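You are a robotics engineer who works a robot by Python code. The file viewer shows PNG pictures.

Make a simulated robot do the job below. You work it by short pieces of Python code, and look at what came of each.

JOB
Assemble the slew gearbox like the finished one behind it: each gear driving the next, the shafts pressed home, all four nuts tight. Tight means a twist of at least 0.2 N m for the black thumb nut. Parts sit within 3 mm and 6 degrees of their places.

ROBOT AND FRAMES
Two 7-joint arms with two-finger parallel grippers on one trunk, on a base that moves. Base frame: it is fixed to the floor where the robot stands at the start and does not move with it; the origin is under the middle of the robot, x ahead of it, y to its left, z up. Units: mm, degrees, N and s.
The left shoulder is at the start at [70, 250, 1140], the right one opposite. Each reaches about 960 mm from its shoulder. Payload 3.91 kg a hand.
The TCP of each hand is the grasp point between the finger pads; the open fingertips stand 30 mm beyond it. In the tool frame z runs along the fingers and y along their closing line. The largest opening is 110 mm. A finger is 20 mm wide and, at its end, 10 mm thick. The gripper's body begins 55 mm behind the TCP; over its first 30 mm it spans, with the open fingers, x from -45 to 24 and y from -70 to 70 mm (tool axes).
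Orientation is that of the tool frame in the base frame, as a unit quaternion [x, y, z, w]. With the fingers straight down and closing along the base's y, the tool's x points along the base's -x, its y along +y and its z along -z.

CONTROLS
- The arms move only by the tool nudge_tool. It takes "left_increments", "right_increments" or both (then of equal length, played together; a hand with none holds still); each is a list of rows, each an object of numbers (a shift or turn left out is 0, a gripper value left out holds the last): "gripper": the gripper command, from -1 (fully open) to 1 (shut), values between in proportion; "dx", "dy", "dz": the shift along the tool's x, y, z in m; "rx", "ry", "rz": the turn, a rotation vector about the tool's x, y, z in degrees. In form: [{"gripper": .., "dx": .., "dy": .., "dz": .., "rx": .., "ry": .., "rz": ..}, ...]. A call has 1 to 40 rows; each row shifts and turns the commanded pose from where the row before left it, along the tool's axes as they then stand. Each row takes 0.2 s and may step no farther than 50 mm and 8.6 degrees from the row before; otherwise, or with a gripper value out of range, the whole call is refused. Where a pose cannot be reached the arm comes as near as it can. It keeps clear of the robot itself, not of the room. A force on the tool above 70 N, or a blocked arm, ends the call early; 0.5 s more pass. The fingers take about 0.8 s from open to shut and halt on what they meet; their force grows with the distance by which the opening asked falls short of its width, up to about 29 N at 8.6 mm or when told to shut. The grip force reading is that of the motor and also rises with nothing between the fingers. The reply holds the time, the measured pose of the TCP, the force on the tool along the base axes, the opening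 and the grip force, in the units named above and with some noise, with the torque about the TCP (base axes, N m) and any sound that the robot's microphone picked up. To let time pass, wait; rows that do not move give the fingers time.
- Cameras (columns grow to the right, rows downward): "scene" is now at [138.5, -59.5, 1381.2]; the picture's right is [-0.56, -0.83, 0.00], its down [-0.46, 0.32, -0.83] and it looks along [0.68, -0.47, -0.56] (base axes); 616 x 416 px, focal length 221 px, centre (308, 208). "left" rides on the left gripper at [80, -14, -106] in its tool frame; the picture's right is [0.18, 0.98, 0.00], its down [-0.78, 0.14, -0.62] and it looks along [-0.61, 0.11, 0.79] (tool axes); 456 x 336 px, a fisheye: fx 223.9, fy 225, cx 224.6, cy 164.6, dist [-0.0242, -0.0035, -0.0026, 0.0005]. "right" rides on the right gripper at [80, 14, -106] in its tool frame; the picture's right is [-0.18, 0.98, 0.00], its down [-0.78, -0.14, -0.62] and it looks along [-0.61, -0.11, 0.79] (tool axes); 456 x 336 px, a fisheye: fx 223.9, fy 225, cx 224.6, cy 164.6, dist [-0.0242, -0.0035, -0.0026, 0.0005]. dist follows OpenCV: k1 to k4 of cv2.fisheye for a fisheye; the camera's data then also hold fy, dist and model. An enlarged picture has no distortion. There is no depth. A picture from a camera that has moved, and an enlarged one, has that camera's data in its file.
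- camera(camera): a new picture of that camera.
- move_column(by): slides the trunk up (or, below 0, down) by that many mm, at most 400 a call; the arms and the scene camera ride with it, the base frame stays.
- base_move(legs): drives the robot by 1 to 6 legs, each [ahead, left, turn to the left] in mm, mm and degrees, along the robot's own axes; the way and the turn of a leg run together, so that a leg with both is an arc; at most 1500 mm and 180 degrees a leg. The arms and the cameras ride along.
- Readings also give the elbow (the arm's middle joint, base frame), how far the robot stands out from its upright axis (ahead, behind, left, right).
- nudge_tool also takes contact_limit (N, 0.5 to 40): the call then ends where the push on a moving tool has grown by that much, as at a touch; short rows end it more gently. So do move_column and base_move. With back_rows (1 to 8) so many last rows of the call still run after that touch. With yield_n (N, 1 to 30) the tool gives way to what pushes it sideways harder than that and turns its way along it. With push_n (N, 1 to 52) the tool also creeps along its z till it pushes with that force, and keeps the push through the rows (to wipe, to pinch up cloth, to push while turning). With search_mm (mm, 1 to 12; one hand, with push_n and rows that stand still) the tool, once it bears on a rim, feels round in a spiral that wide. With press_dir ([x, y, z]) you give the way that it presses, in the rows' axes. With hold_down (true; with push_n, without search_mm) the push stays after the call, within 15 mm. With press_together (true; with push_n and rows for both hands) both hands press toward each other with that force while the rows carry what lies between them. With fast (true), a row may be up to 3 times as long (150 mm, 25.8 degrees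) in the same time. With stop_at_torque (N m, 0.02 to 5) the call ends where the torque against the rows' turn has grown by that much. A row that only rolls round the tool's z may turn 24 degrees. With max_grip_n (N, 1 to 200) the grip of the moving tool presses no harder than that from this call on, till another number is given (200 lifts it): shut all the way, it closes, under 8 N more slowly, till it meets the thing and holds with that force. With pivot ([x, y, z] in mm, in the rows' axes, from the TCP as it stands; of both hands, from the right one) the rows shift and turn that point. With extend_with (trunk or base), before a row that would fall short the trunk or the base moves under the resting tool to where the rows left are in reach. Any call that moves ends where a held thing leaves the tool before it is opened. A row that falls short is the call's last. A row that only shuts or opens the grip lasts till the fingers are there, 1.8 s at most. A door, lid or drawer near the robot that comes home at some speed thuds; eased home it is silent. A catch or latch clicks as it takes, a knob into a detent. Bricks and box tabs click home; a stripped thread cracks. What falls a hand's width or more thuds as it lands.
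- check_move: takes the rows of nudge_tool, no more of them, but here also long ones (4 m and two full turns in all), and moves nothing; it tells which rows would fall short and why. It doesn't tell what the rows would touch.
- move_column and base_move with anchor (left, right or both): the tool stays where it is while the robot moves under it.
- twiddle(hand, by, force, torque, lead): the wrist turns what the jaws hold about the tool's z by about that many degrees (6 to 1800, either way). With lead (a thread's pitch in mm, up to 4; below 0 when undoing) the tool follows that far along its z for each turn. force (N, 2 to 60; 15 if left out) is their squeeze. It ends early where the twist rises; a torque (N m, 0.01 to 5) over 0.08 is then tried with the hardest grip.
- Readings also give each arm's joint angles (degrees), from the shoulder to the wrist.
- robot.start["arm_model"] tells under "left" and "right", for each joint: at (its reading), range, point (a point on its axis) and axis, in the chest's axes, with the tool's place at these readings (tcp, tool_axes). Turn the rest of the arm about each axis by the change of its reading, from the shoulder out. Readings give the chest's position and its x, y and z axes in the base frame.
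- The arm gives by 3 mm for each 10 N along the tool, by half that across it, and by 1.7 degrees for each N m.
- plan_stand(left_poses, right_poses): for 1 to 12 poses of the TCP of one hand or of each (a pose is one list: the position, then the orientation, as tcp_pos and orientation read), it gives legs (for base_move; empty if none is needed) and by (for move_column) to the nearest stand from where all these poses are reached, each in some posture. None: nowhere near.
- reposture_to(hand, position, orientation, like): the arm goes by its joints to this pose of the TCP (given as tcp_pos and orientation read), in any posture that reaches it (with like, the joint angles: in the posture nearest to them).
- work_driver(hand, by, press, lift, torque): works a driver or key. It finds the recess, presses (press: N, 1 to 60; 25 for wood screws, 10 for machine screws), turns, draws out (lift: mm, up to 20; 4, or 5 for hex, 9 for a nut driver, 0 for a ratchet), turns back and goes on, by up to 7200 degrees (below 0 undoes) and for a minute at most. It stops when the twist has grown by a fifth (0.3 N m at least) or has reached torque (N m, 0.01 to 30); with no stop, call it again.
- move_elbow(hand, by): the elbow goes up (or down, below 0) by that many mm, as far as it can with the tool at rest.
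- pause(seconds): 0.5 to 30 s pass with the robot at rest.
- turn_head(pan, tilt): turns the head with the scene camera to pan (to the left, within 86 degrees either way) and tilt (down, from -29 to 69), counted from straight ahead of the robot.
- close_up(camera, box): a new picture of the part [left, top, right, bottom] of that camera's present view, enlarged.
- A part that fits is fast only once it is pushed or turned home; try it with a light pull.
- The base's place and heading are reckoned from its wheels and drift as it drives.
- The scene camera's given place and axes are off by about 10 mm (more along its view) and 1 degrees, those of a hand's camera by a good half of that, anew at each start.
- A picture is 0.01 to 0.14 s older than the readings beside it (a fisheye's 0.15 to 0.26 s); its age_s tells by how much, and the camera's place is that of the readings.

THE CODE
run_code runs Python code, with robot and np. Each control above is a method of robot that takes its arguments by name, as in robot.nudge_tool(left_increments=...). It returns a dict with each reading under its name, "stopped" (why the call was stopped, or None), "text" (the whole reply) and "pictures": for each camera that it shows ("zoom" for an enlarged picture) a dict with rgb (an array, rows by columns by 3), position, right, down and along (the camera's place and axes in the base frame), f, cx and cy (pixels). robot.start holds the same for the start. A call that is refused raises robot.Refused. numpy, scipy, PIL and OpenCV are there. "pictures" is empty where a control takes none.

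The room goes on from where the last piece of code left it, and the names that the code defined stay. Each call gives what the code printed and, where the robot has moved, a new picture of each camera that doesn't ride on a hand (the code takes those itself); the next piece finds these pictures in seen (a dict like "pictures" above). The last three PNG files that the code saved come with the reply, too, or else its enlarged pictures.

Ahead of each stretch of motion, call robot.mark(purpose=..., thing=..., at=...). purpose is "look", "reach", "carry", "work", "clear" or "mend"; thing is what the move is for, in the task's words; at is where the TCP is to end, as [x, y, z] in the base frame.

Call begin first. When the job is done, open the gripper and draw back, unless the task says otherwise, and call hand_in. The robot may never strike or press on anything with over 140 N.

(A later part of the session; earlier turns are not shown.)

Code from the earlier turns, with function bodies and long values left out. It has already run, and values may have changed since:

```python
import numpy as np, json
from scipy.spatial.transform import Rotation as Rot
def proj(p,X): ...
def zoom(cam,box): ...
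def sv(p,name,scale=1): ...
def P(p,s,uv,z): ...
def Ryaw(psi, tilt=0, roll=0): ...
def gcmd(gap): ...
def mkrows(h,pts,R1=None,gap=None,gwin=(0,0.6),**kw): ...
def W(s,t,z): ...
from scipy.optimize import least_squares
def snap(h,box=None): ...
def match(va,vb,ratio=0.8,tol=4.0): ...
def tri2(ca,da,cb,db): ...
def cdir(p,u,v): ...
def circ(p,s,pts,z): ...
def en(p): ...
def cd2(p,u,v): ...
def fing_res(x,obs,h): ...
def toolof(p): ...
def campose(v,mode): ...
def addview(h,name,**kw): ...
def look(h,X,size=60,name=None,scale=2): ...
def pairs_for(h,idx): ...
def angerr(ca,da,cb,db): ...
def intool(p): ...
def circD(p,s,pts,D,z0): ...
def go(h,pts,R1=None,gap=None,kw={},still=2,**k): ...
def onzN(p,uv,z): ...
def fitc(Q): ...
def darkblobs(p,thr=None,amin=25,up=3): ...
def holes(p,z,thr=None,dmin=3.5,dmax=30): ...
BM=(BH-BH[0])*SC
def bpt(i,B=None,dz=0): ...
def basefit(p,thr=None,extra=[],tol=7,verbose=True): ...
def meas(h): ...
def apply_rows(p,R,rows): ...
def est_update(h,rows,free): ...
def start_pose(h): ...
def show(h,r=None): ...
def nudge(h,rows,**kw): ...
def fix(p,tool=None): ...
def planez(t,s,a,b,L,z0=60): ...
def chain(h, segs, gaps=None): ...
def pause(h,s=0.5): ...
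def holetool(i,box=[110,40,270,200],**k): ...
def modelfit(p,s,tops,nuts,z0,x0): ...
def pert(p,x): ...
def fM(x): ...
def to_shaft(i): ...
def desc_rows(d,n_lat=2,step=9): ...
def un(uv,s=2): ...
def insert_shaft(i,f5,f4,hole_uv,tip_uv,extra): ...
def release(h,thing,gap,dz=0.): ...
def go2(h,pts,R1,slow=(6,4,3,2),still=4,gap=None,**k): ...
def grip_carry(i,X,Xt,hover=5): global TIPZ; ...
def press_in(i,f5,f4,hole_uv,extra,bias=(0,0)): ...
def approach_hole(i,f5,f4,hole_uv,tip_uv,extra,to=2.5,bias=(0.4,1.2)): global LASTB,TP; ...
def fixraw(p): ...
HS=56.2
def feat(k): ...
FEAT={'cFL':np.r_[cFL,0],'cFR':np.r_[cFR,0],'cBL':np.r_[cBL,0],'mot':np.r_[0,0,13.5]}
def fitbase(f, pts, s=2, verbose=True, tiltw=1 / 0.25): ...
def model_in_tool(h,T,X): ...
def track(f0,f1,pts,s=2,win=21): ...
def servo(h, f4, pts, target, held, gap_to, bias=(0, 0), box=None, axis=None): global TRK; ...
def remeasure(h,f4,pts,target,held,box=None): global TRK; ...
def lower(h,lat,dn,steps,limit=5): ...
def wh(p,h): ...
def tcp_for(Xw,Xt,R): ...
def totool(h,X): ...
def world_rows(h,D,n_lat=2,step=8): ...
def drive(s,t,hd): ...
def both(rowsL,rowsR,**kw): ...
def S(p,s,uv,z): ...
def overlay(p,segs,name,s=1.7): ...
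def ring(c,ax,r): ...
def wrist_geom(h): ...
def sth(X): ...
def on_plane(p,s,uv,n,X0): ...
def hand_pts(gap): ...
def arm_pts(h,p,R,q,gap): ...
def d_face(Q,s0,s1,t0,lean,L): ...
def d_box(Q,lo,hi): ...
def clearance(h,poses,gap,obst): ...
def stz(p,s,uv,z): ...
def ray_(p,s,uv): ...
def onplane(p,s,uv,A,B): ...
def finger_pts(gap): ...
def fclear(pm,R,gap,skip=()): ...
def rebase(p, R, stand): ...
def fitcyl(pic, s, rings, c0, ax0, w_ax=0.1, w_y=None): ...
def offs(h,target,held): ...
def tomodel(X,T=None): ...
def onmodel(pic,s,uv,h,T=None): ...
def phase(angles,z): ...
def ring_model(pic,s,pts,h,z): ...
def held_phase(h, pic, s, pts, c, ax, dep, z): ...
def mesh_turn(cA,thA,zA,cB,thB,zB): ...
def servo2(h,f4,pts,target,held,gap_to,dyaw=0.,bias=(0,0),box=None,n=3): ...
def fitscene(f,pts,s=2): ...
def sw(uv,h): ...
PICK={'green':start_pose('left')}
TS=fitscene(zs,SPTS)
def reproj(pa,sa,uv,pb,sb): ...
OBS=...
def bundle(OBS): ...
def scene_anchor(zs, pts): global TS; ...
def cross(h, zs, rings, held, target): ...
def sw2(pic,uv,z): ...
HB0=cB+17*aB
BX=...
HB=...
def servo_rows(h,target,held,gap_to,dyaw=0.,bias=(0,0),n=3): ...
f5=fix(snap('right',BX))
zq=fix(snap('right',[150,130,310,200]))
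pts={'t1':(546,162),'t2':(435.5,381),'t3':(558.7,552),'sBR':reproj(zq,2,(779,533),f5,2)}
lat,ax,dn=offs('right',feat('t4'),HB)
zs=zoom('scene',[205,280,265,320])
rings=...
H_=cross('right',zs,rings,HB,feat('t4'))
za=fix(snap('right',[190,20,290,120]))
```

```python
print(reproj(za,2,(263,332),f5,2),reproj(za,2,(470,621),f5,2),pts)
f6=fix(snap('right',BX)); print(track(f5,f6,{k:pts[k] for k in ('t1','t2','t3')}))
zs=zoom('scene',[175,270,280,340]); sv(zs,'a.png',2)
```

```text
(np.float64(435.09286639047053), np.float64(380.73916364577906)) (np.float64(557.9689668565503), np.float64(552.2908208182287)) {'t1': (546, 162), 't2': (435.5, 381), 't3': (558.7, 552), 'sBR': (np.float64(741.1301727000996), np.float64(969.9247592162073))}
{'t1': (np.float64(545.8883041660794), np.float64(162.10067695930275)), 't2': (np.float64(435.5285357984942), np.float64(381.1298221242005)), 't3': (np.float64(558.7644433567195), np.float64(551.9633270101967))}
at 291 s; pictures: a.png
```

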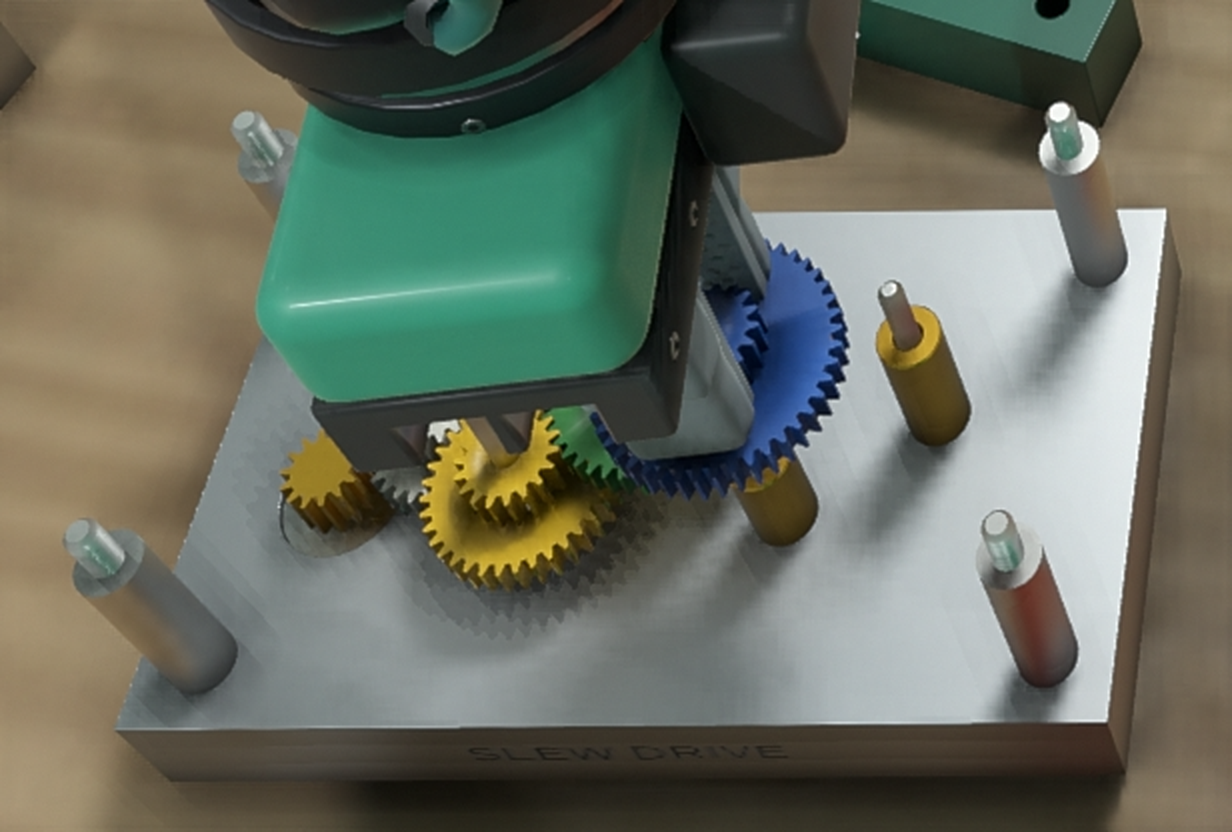

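```python
sp_={'t5':(890,289),'sFL':(79,532),'sBL':(244,123),'sBR':(1060,112),'sFR':(996,523),'cFL':(117,730),'cFR':(1106,722),'cBR':(1165,208)}
TS=fitscene(zs,sp_); OBS.append((zs,sp_,0.7)); OBS.append((f5,dict(pts),0.5))
F_,M_,keys=bundle(OBS)
for k in keys: FEAT[k]=F_[k]
BM[:]=M_
TS=fitscene(zs,sp_); TRK=fitbase(f5,pts)
zs2=zoom('scene',[205,280,265,320]); scene_anchor(zs2,{'t5':(941,296),'sFR':(1128,705)})
H_=cross('right',zs2,rings,HB,feat('t4')); print(H_)
offs('right',feat('t4'),HB); offs('right',feat('t4'),HB0);
```

```text
base [857.88, -328.33, 826.18, -0.13, -0.73, -0.31] px res [1.4 1.5 1.4 1.5 0.9 1.4 1.4 0.1]
rms 0.5366619274149326 {'cFL': [-38.55, 35.69, 0.0], 'cBL': [64.1, 18.43, 0.0], 'cFR': [-70.69, -151.84, 0.0], 'cBR': [32.65, -169.28, 0.0], 'sFL': [-28.91, 21.27, 61.92], 'sBL': [50.21, 7.91, 61.92], 'sFR': [-56.11, -140.82, 61.92], 'sBR': [23.19, -154.45, 61.92], 'mot': [-0.48, -0.34, 13.22]} [[0.0, 0.0], [-0.04, 0.08], [0.09, -0.03], [-0.04, -0.01], [-0.01, -0.0], [0.0, -0.05]]
base [857.29, -328.69, 827.19, -0.14, -0.79, -0.24] px res [0.6 0.9 0.6 0.8 0.5 0.8 0.8 0.1]
base [ 856.98 -323.78  828.94   -0.47   -0.03   -0.  ] px res [0.2 0.5 0.3 0. ]
shift [-0.  -0.1  0.1] res [-0.  0.  0. -0.]
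hand only [0.78, -2.74, 2.71] | both: scene [0.69, -1.37, 4.71] hand [1.03, -1.73, 4.71] rms 0.15
[-1.3 -0.  38.7]
lateral [2.69, -0.93, 0.0] gap 2.7 dn [-0.001, 0.001, 1.0]
lateral [1.53, -0.91, 0.0] gap 4.7 dn [-0.001, 0.001, 1.0]
at 291 s; pictures: 761_zoom.png
```

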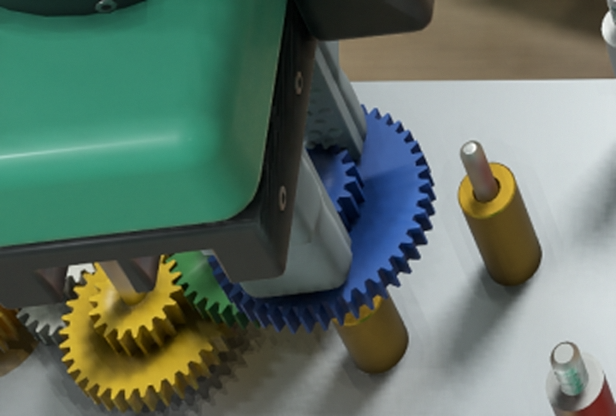

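```python
r=lower('right',np.array([1.3,-0.9,0]),dn,[0.5,1,1.5,2,3,4,4,4,3,3,2.5,2,1.5,1],limit=6)
zg2=fix(snap('right',[160,50,290,180])); sv(zg2,'a.png',2)
zs=zoom('scene',[205,280,265,320]); sv(zs,'b.png',1.5)
```

```text
right t 294.0 pos [ 836.1  -412.08  895.79] yaw -93.63 lean [-0.    0.08] F [1.3, 1.5, 0.0] T [0.06, -0.09, -0.03] gap 16.4 gf 21.8 stopped: None
   innov [-0.4 -0.2  0.4] [-0.13, 0.15, 0.01]
went down 32.8 of 33.0
at 294 s; pictures: scene, a.png, b.png
```

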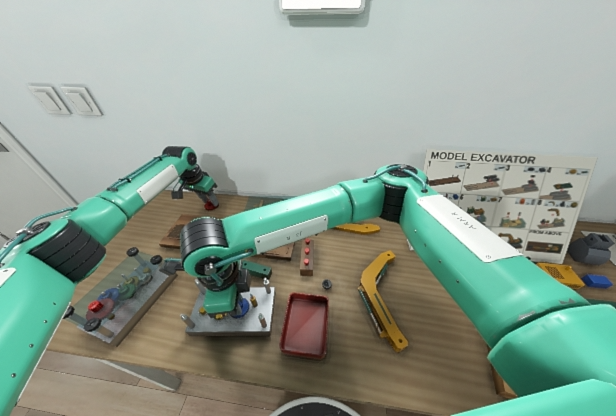

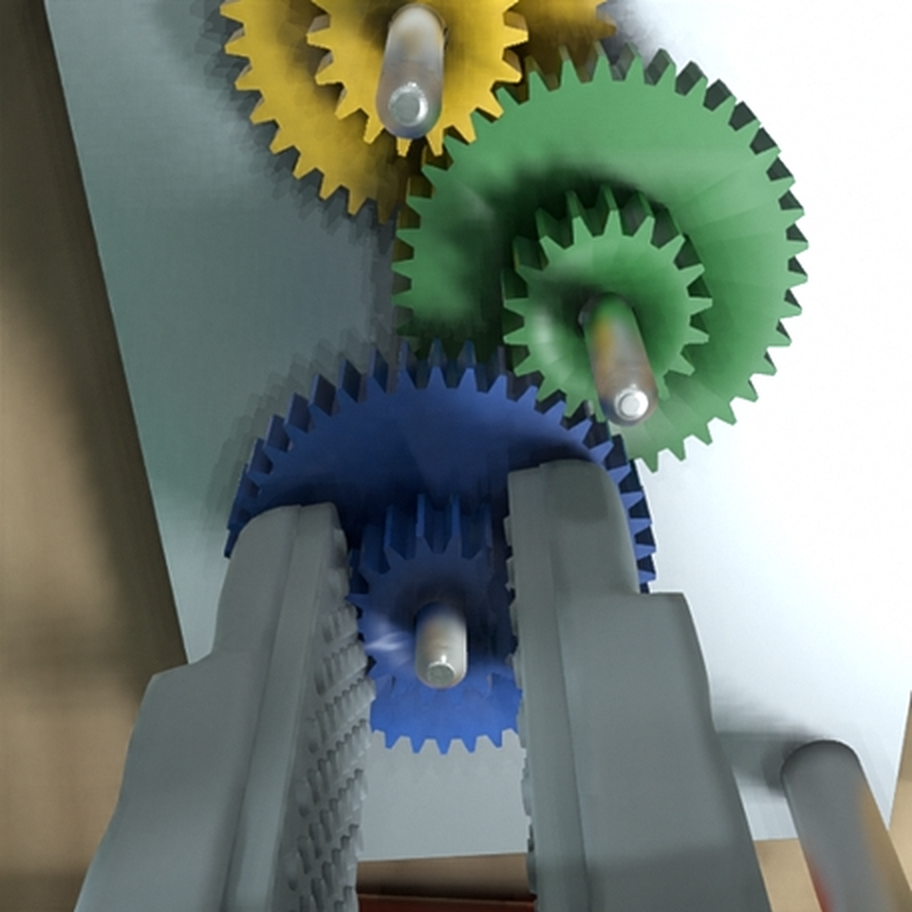

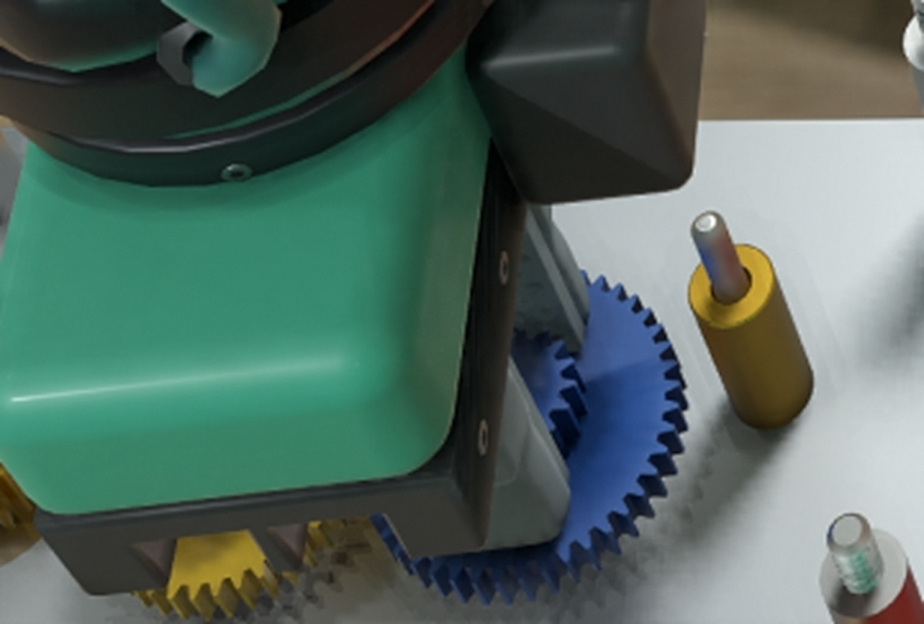

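```python
robot.mark(purpose='reach',thing='red gear',at=[float(x) for x in start_pose('left')[0]])
r=both([dict(gripper=1.)],[dict(gripper=gcmd(26))],max_grip_n=25)
zr=fix(snap('left',[165,70,285,190])); sv(zr,'a.png',2); PICK['red']=start_pose('left')
sc=robot.camera(camera='scene')['pictures']['scene']; print(P(sc,1,(571,358),806),sth(P(sc,1,(571,358),806)),P(sc,1,(326,283),806))
```

```text
left t 295.2 pos [1278.37 -275.97  844.03] yaw -30.14 lean [10.16 -5.93] F [-0.2, -0.5, 2.0] T [0.0, -0.06, -0.04] gap 16.6 gf 21.0 stopped: None
    [77.0, 19.6, -75.6, 40.2, 76.9, -75.2, -11.2] [273.4 103.9] 1056.1
right t 295.2 pos [ 835.33 -412.65  896.26] yaw -93.63 lean [0.  0.1] F [0.8, -0.6, -0.1] T [0.02, -0.01, 0.03] gap 26.4 gf 0.1 stopped: None
    [81.3, 4.1, -90.5, 109.4, -98.9, 91.7, 18.8] [863.6 295.7] 1080.9
[  626.7 -1119.7   806. ] [[1272.2  118.6    6. ]] [ 890.4 -637.7  806. ]
at 295 s; pictures: scene, a.png
```

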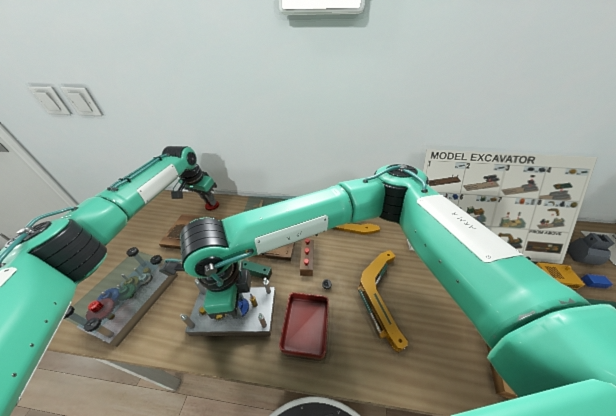

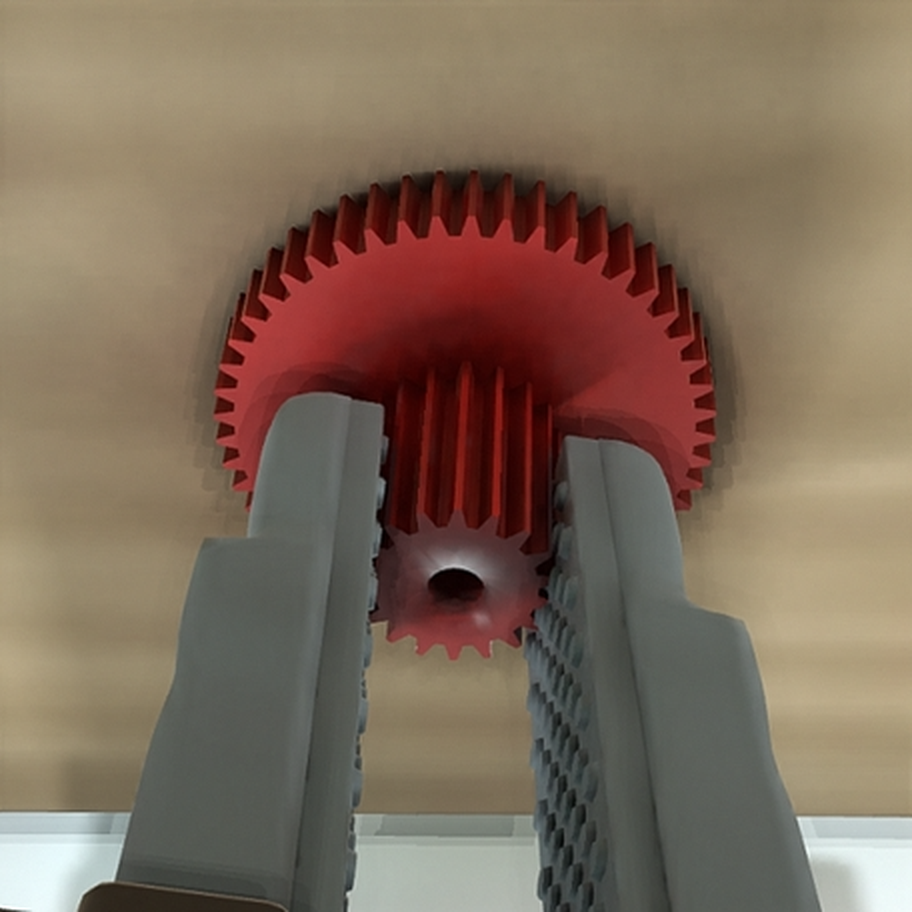

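```python
rp=[(459,512),(495,516),(527,533),(423,515),(391,525),(389,640),(420,655),(454,660),(488,657),(518,645)]
rwt=[(472,217),(507,221),(541,228),(573,239),(605,253),(632,273),(657,293),(677,316),(693,341),(706,367),(713,393),(716,419),(716,445),(711,469),(703,491),(437,217),(402,222),(369,229),(337,241),(309,256),(282,275),(259,295),(242,318),(227,342),(218,367),(214,393),(214,418),(217,443),(223,467),(232,490)]
rwb=[(474,171),(509,174),(541,181),(573,192),(603,207),(628,224),(652,244),(672,266),(440,171),(407,175),(374,184),(344,195),(316,211),(292,229),(271,249)]
dn0=PICK['red'][1].inv().apply([0,0,-1.]); print(dn0)
cR,aR=fitcyl(intool(zr),2,[(rp,10,0),(rwt,26,22),(rwb,26,30)],[0,0,15],dn0,w_ax=3); HR0=cR+30*aR; print(HR0,HR0@aR)
print('table edge',sth(P(zr,2,(300,813),800)),sth(P(zr,2,(850,816),800)))
RR5=Ryaw(-97,np.degrees(np.arcsin(aR[0]))); tg=TRK[0].apply(feat('t5'))+TRK[1]+[-1,-1,-1]; p5=tcp_for(tg+[0,0,11],HR0,RR5); print(p5)
p0=start_pose('left')[0]
rowsL=mkrows('left',[p0+[-10,0,125],p5+[40,10,40],p5+[0,0,30],p5+[0,0,12]],RR5,blend=45,rwin=(0.15,0.9),step=38)
dnL=RR5.inv().apply([0,0,-1.]); rowsL=[{}]*2+rowsL+[dict(zip(('dx','dy','dz'),map(float,dnL*s_/1000))) for s_ in (5,4,3)]+[{}]*4
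NR=np.array([621.,-1108,810]); RN=Ryaw(-120); pn=np.r_[NR[:2],890]; p0=start_pose('right')[0]
rowsR=mkrows('right',[p0+[0,0,80],W(900,245,975),W(1150,215,965),pn+[0,0,50],pn],RN,gap=42,gwin=(0.3,0.8),blend=40,rwin=(0.2,0.9))+[{}]*3
print(len(rowsL),len(rowsR))
robot.mark(purpose='carry',thing='red gear',at=[float(x) for x in p5-[0,0,31]])
r=both(rowsL,rowsR)
if r:
    BXL=[140,0,305,165]; f4=fix(snap('left',BXL)); sv(f4,'a.png',2)
    zm=look('left',TRK[0].apply(np.r_[BM[4],44])+TRK[1],52,'b.png')
    zs=zoom('scene',[220,275,280,315]); sv(zs,'c.png',2)
```

```text
[0.2 0.  1. ]
top [-1.05, -0.01, 15.98] axis [0.203, 0.001, 0.979] dtilt [-0.  -0.2] rms mm 0.116
[ 5.   0.  45.4] 45.43479243731186
table edge [[312.1 591.6   0. ]] [[233.7 593.7   0. ]]
[ 850.1 -440.6  940.6]
27 27
left t 301.3 pos [ 849.59 -440.38  940.82] yaw -96.88 lean [ -1.42 -11.51] F [0.1, 0.0, -0.8] T [0.01, -0.02, -0.02] gap 16.6 gf 21.8 stopped: None
    [75.4, 38.1, -77.3, 129.4, 84.8, -88.3, -7.3] [176.6  15.1] 1066.6
right t 301.3 pos [  619.1  -1107.68   892.18] yaw -119.99 lean [ 0.01 -0.05] F [0.6, -0.1, -0.5] T [0.01, 0.0, -0.01] gap 41.7 gf 0.1 stopped: None
    [81.3, 132.3, -98.0, 130.7, -95.3, 75.1, -61.3] [1332.2 -243.6] 1177.7
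at 301 s; pictures: scene, a.png, b.png, c.png
```

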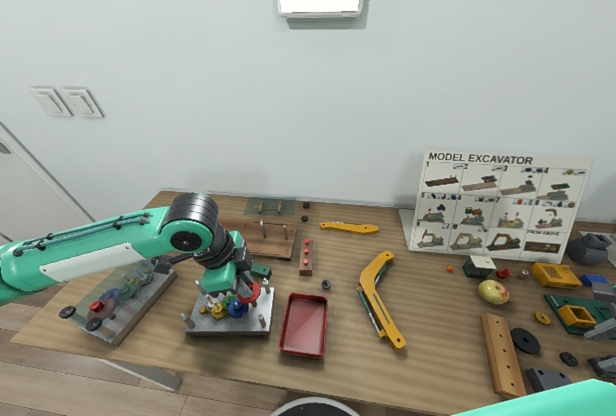

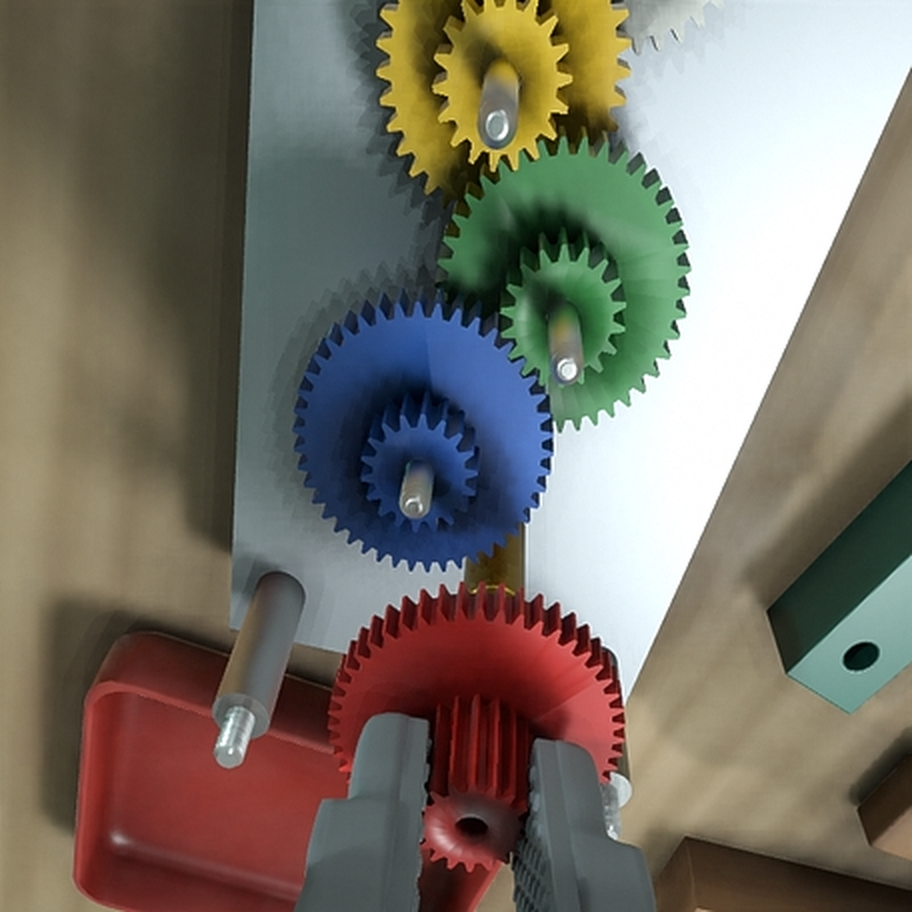

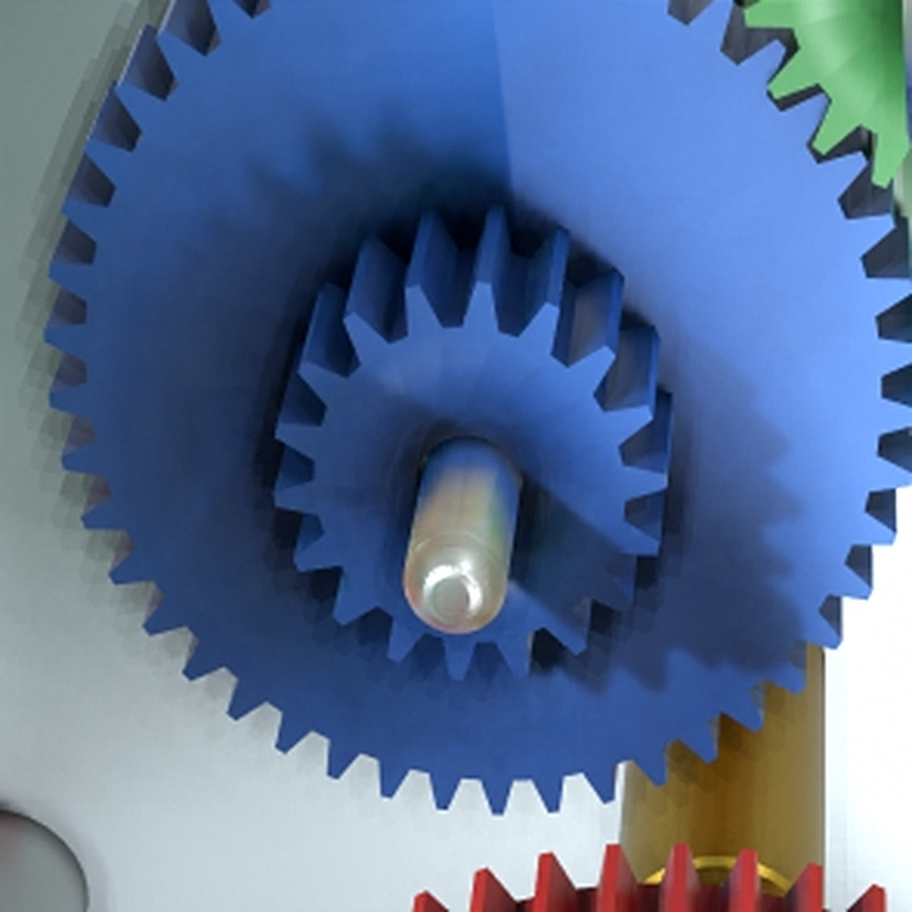

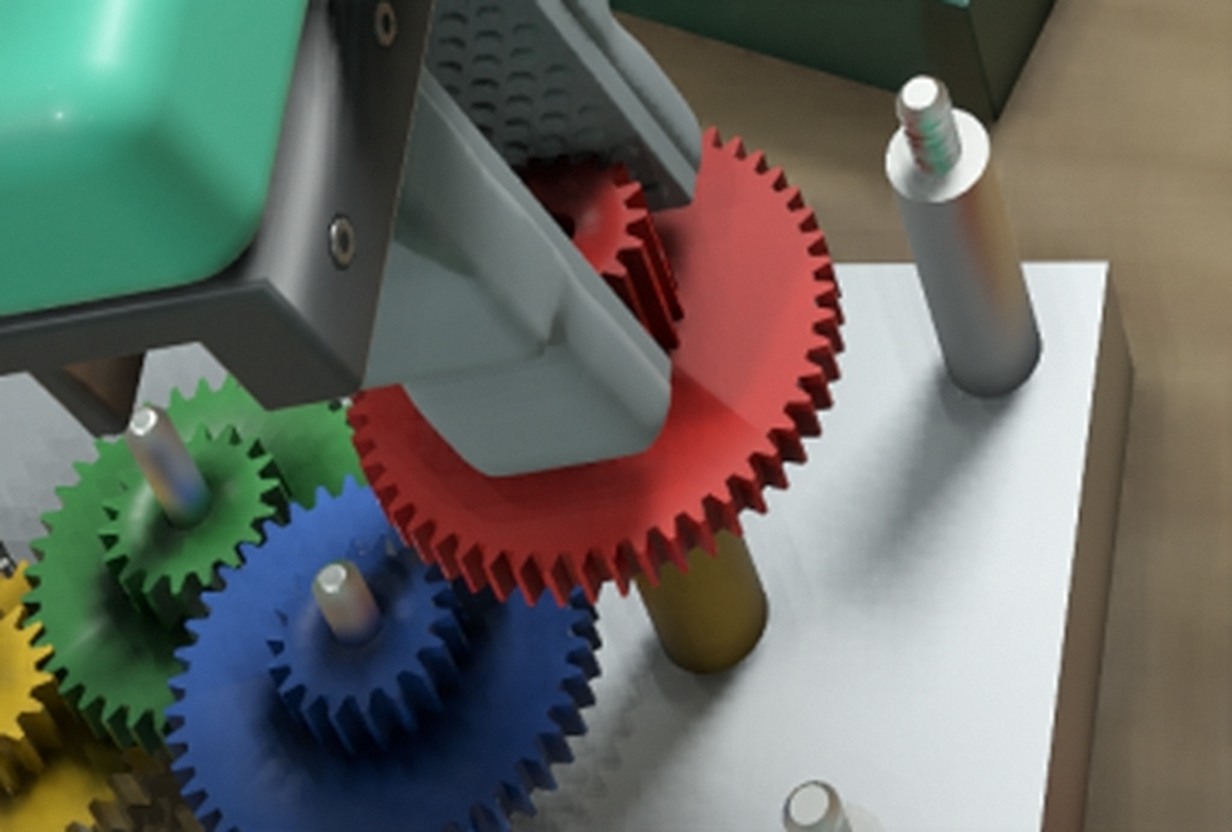

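```python
pts={'t2':(496,127),'t3':(566,369),'t4':reproj(zm,2,(447,597),f4,2),'sFR':(227,759),'cFR':(230,627)}
TRK=fitbase(f4,pts); OBS.append((f4,dict(pts),0.5))
scene_anchor(zs,{'t3':(142,421),'t4':(334,577),'sBR':(920,93),'sFR':(807,804)})
rings=[([(843,320),(840,349),(836,377),(830,406),(818,434),(803,461),(785,487),(765,511),(739,533),(714,554),(686,572),(655,587),(624,596),(592,603),(562,604),(531,604),(503,599)],26,0),([(712,128),(738,137),(759,151),(779,169),(797,188),(811,209),(821,232),(827,258),(829,285),(828,313),(824,342),(816,369),(804,397),(789,424),(770,449),(751,474),(727,497),(348,424),(349,399)],26,8),([(624,166),(638,186),(643,213),(638,243),(622,272)],10,30)]
HR=cross('left',zs,rings,HR0,feat('t5')); print(HR0,HR); lat,ax,dn=offs('left',feat('t5'),HR)
bp_=[(483,282),(552,305),(612,349),(651,411),(667,483),(658,549),(627,608),(582,650),(521,674),(457,680),(396,660),(341,621),(299,567),(277,502),(277,432),(302,366),(350,316),(413,287)]
cA,thA=ring_model(zm,2,bp_,44,18); print(BM[4])
zr2=fix(snap('left',[165,70,285,190])); sv(zr2,'a.png',2)
thB=held_phase('left',zr,2,rwb[:1]+rwb[8:13],cR,aR,30,50)
dyaw=mesh_turn(BM[4],thA,18,BM[5],thB,50)
z1=look('right',NR,110,'b.png')
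```

```text
base [ 857.33 -323.67  828.28   -0.48   -0.12   -0.15] px res [1.2 1.1 0.8 1.2 1.3]
shift [-0.3  0.1  0.5] res [-0.  -0.2  0.1 -0.2 -1.3 -0.   1.   0.4]
hand only [-1.65, -0.99, 10.68] | both: scene [-2.25, 0.18, 11.78] hand [-1.66, -0.15, 11.78] rms 0.19
[ 5.   0.  45.4] [ 5.8 -0.4 44.1]
lateral [0.2, 1.95, -0.05] gap 11.8 dn [0.201, 0.003, 0.98]
ring centre [-20.07, -89.75] D 20.10 phase 7.5 q 0.99
[-20.1 -89.5]
held phase -1.5 q 1.00
centre distance 34.02 turn 1.19 deg (0.16 tooth)
at 301 s; pictures: a.png, b.png
```

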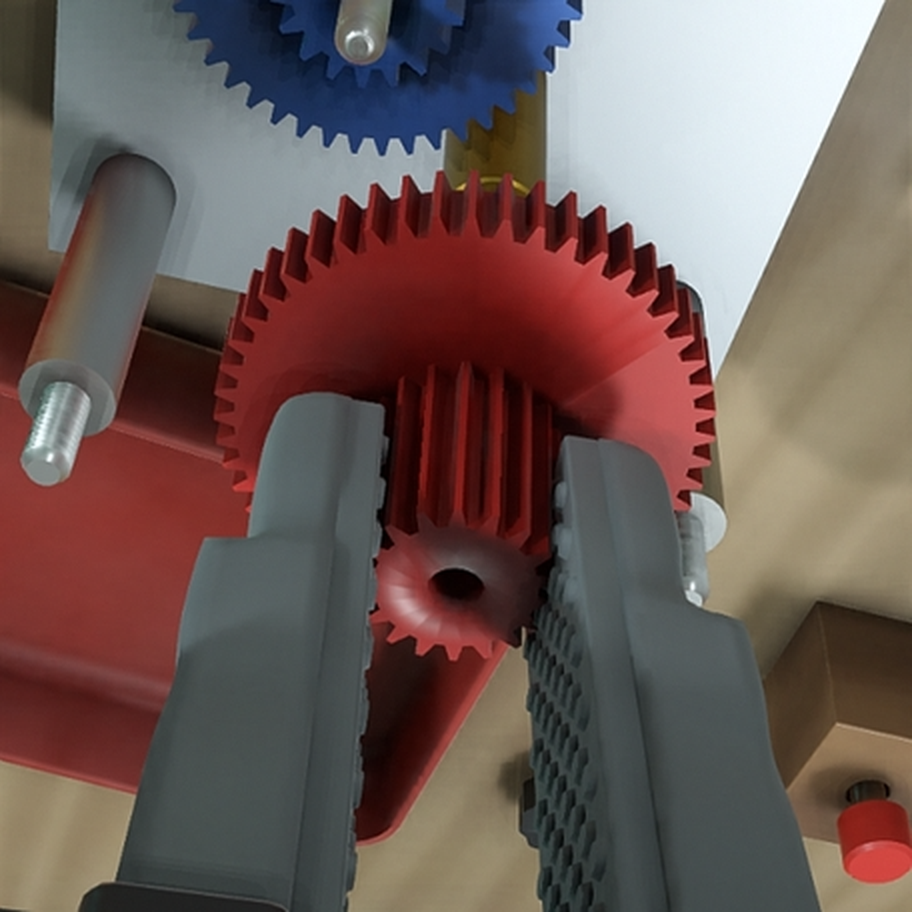

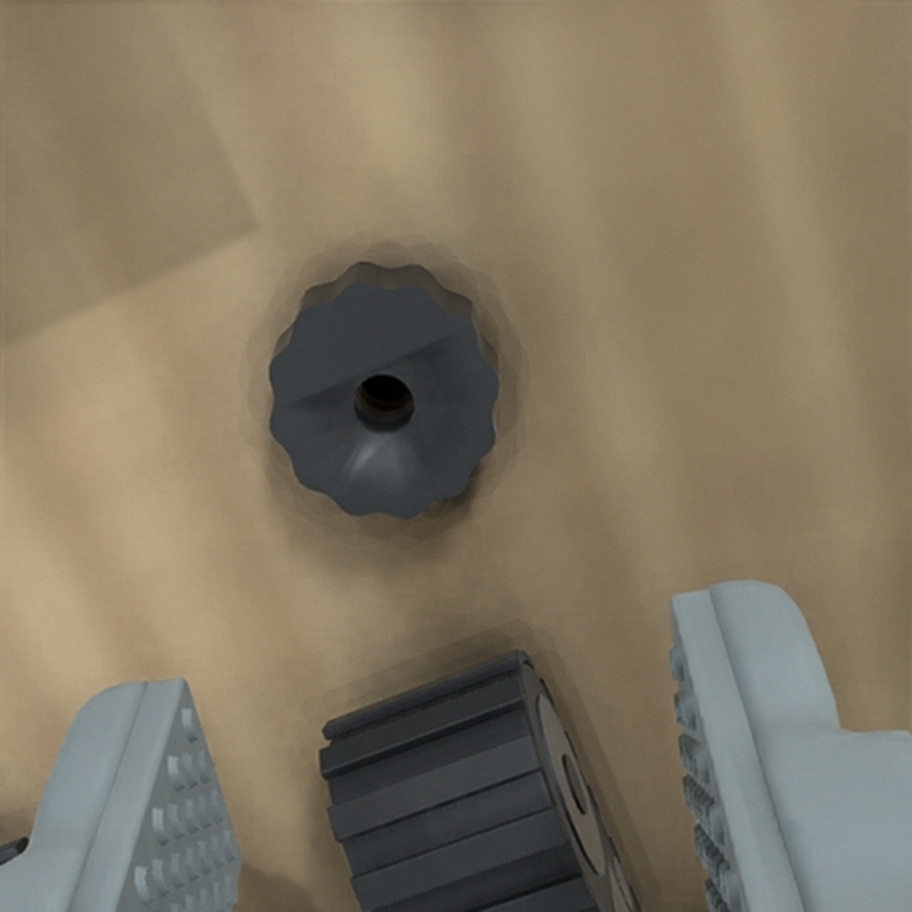

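```python
HR=(HR+HR0)/2
pts.pop('cFR')
f4,pts,lat,ax,dn=servo2('left',f4,pts,feat('t5'),HR,3.5,1.2,box=BXL)
zs=zoom('scene',[220,275,280,315]); sv(zs,'c.png',2)
```

```text
left t 302.6 pos [ 850.99 -440.29  932.99] yaw -95.78 lean [ -1.19 -11.49] F [0.4, -0.8, -0.7] T [0.02, 0.01, 0.01] gap 16.6 gf 21.6 stopped: None
   innov [-0.7 -0.8 -0.2] [0.05, 0.12, 0.27]
   meanF [0.19, -0.15, -0.04]
base [ 855.47 -325.19  828.03   -0.28   -0.16    0.17] px res [1.  1.  0.7 1. ]
tracked ['t2', 't3', 't4', 'sFR'] lateral [-1.2 -0.6  0.2] gap 3.5
at 303 s; pictures: scene, b.png, c.png
```

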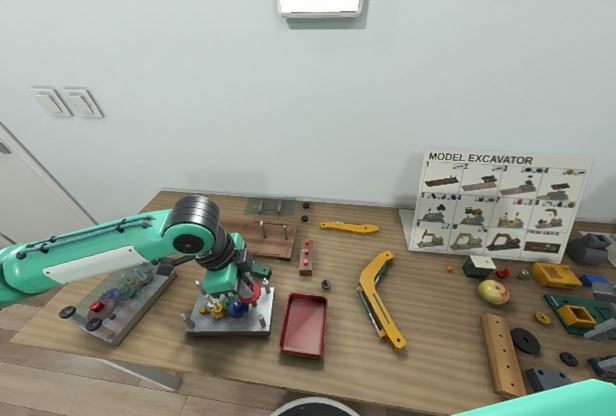

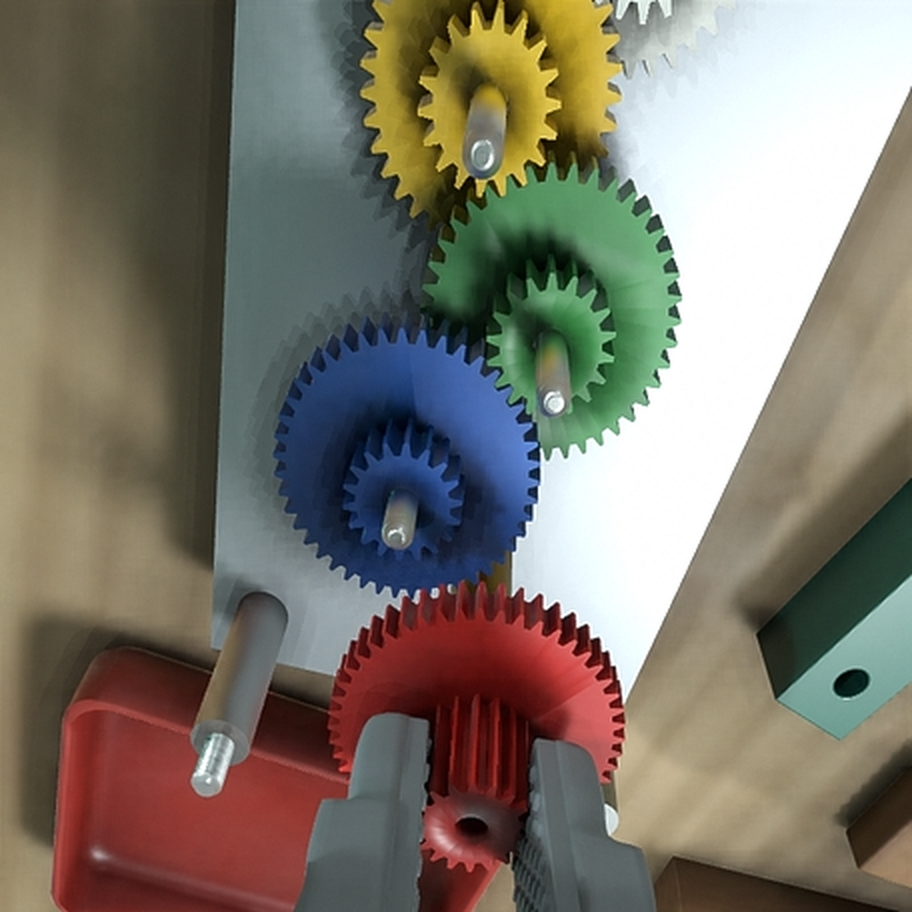

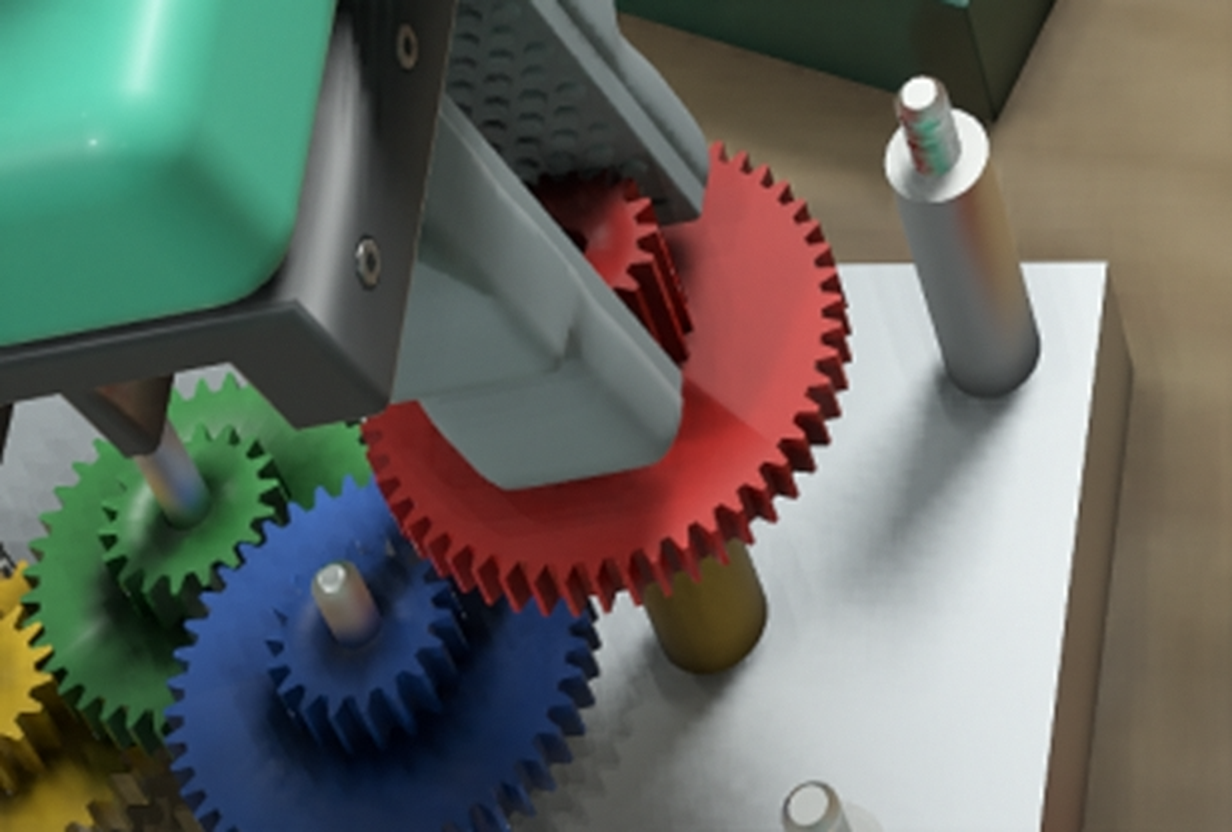

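```python
scene_anchor(zs,{'t4':(333,577),'sBR':(919,93),'sFR':(806,804)})
rings=[([(851,329),(849,358),(846,386),(839,413),(829,442),(814,470),(797,496),(776,519),(752,542),(726,563),(698,581),(668,595),(638,604),(607,611),(576,615),(546,613),(516,610)],26,0),([(720,143),(745,151),(767,164),(787,182),(803,200),(818,221),(828,244),(835,269),(837,296),(836,323),(833,351),(825,379),(814,407),(799,434),(781,459),(761,484),(738,507),(362,420)],26,8),([(634,181),(649,202),(654,229),(648,259),(634,287)],10,30)]
H_=cross('left',zs,rings,HR,feat('t5')); print(HR,H_); lat,ax,dn=offs('left',feat('t5'),H_)
```

```text
shift [-0.  -0.1  0.1] res [ 0.1 -0.2 -1.2 -0.1  1.   0.3]
hand only [0.75, 1.16, 3.53] | both: scene [0.89, 0.5, 2.73] hand [0.77, 0.54, 2.73] rms 0.17
[ 5.4 -0.2 44.7] [ 4.9 -0.1 45.6]
lateral [-0.59, -0.78, 0.12] gap 2.7 dn [0.199, -0.002, 0.98]
at 303 s; pictures: none, as the robot has not moved
```

```python
r=lower('left',lat,dn,[0.3,1,1.5,2,3,3,3,3,2.5,2,1.3],limit=6)
zg2=fix(snap('left',[160,40,290,170])); sv(zg2,'a.png',2)
zs=zoom('scene',[215,280,275,320]); sv(zs,'b.png',1.5)
zc=zoom('scene',[236,187,320,227]); sv(zc,'c.png',2)
```

```text
left t 305.2 pos [ 850.26 -440.69  910.87] yaw -95.85 lean [ -1.19 -11.46] F [0.3, 0.2, -0.2] T [0.02, 0.01, 0.0] gap 16.6 gf 22.1 stopped: None
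   innov [0.3 0.4 0.9] [0.01, 0.08, 0.2]
went down 22.1 of 22.6
at 305 s; pictures: scene, a.png, b.png, c.png
```

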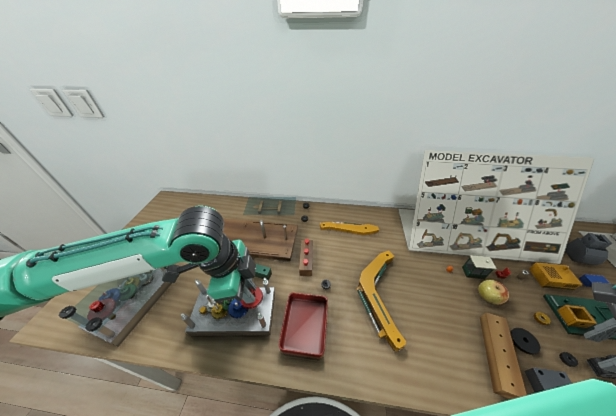

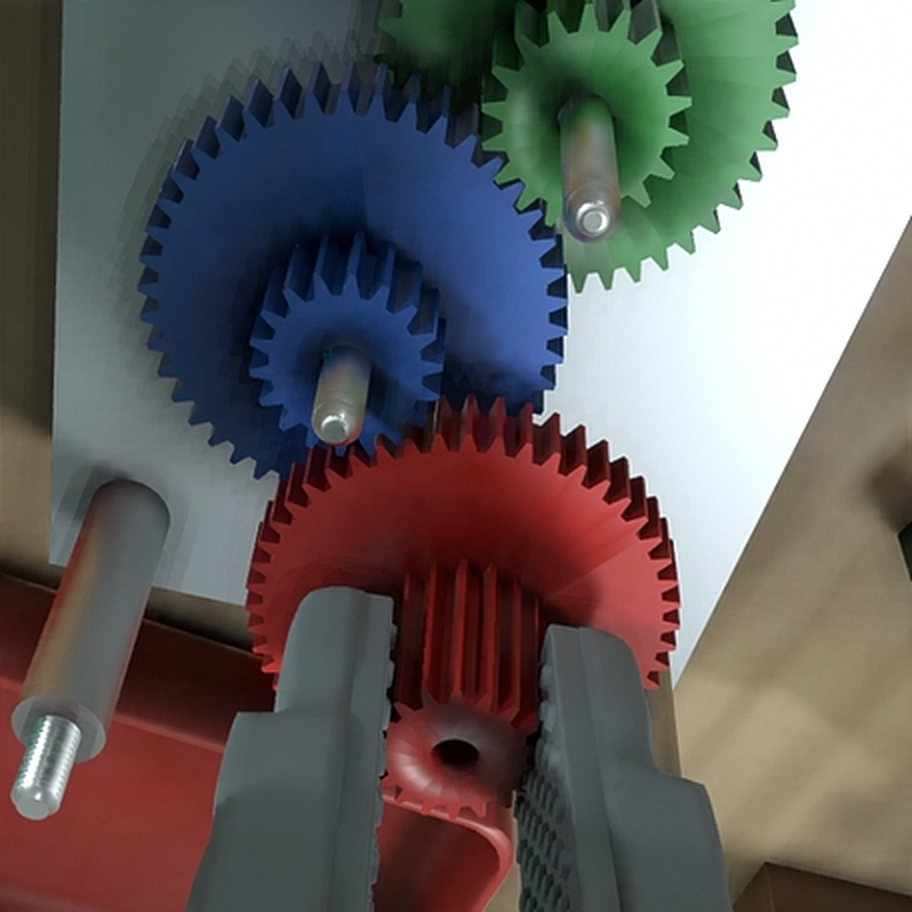

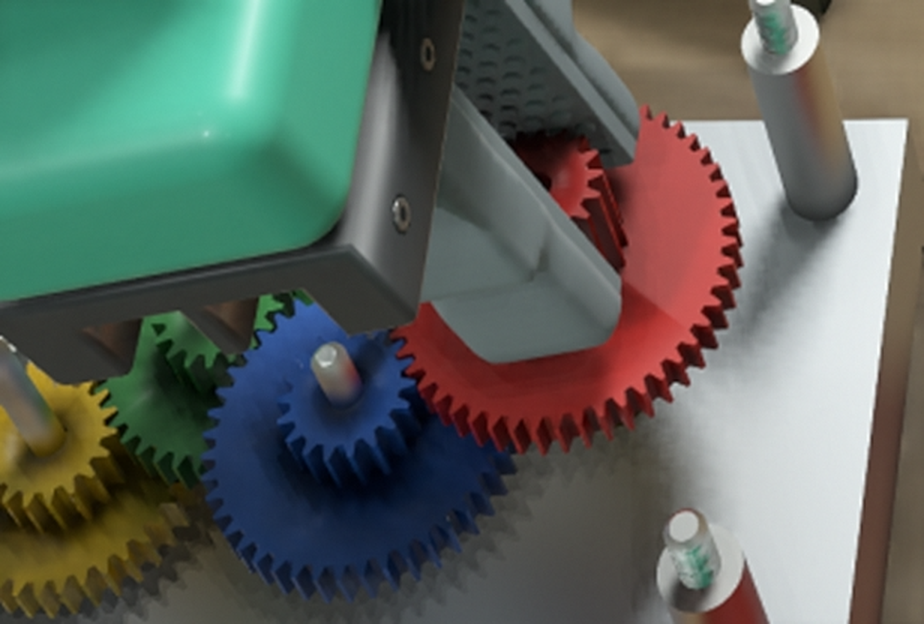

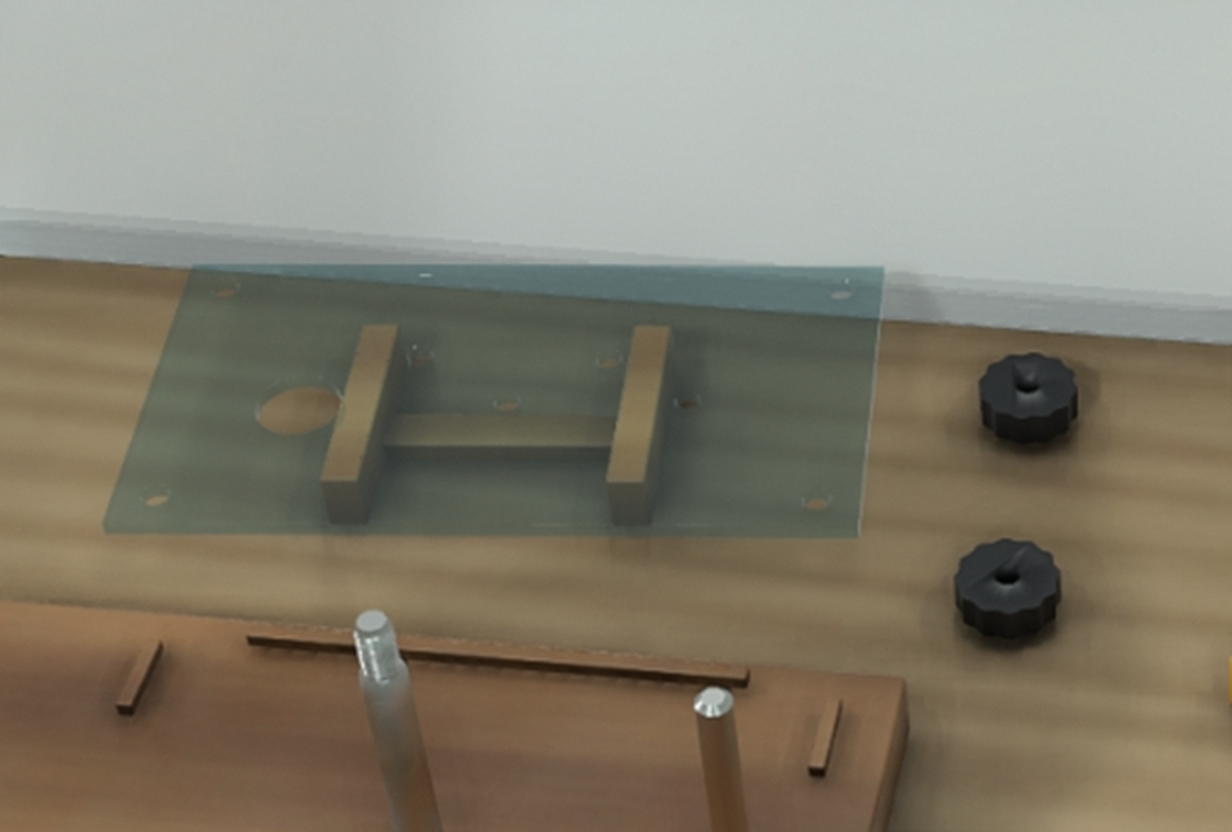

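```python
HOLE={'sBR':FEAT['sBR'][:2],'sBL':FEAT['sBL'][:2],'sFR':FEAT['sFR'][:2],'sFL':FEAT['sFL'][:2],**{'h%d'%i:BM[i].copy() for i in range(1,6)}}
def fitcover(pic,pts,s,x0,wt=1/0.4,zprior=None,extra=None):
    M=np.array([np.r_[HOLE[k],0] for k in pts]); U=np.array([un(uv,s) for uv in pts.values()])
    def T(x): return Rot.from_rotvec(np.radians([x[4],x[5],0]))*Rot.from_euler('z',x[3],degrees=True),x[:3]
    def res(x):
        Rb,ob=T(x); return np.r_[((proj(pic,Rb.apply(M)+ob)-U)/0.7).ravel(),wt*x[4:6],0 if zprior is None else (x[2]-zprior[0])/zprior[1]]
    s_=least_squares(res,np.r_[x0,0,0],loss='soft_l1',f_scale=1.5)
    print('cover',np.round(s_.x,2).tolist(),'px res',np.round(np.linalg.norm(s_.fun[:-3].reshape(-1,2),axis=1)*0.7*s,1)); return T(s_.x)
cp={'sBR':(157,497),'sBL':(816,502),'sFR':(226,290),'sFL':(841,293),'h5':(300,410),'h4':(420,356),'h3':(507,404),'h2':(609,361),'h1':(687,402)}
TC=fitcover(zc,cp,2,[1200,-570,830,180],wt=1/1.0)
CC=np.mean([HOLE[k] for k in ('sBR','sBL','sFR','sFL')],0); print('centre model',CC,'world (scene)',TC[0].apply(np.r_[CC,0])+TC[1])
cs=[onmodel(zc,2,uv,0,TC)[:2] for uv in ((104,523),(860,527),(884,268),(193,265))]; print(np.round(cs,1),[round(float(np.linalg.norm(cs[i]-cs[(i+1)%4])),1) for i in range(4)])
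print('big hole D',np.linalg.norm(onmodel(zc,2,(256,413),0,TC)-onmodel(zc,2,(346,405),0,TC)),'small',np.linalg.norm(onmodel(zc,2,(494,404),0,TC)-onmodel(zc,2,(521,404),0,TC)),np.linalg.norm(onmodel(zc,2,(801,502),0,TC)-onmodel(zc,2,(832,502),0,TC)))
for nm,uv,z in (('edge',(1000,328),800),('edge',(60,259),800),('wall',(1000,293),800),('wall',(60,224),800)): print(nm,sth(sw2(zc,uv,z)))
print([np.round(sth(sw2(zc,uv,830))[0]) for uv in ((104,523),(860,527),(884,268),(193,265))])
```

```text
cover [1224.31, -572.83, 820.78, 178.12, -0.77, -0.3] px res [0.8 0.5 0.6 0.6 2.9 1.5 0.8 0.7 0.3]
centre model [ -2.9 -66.5] world (scene) [1229.4 -506.4  819.9]
[[  30.4 -166.8]
 [  60.8   17.7]
 [ -37.5   33.8]
 [ -68.1 -150.3]] [187.0, 99.6, 186.6, 99.9]
big hole D 22.80375217251403 small 6.945464048026639 7.688327166838859
edge [[635.4 582.   -0.3]]
edge [[371.2 589.3  -1.2]]
wall [[633.8 596.6  -0.3]]
wall [[366.1 604.5  -1.3]]
[array([433., 458.,  29.]), array([615., 472.,  30.]), array([607., 569.,  30.]), array([426., 555.,  29.])]
at 305 s; pictures: none, as the robot has not moved
```

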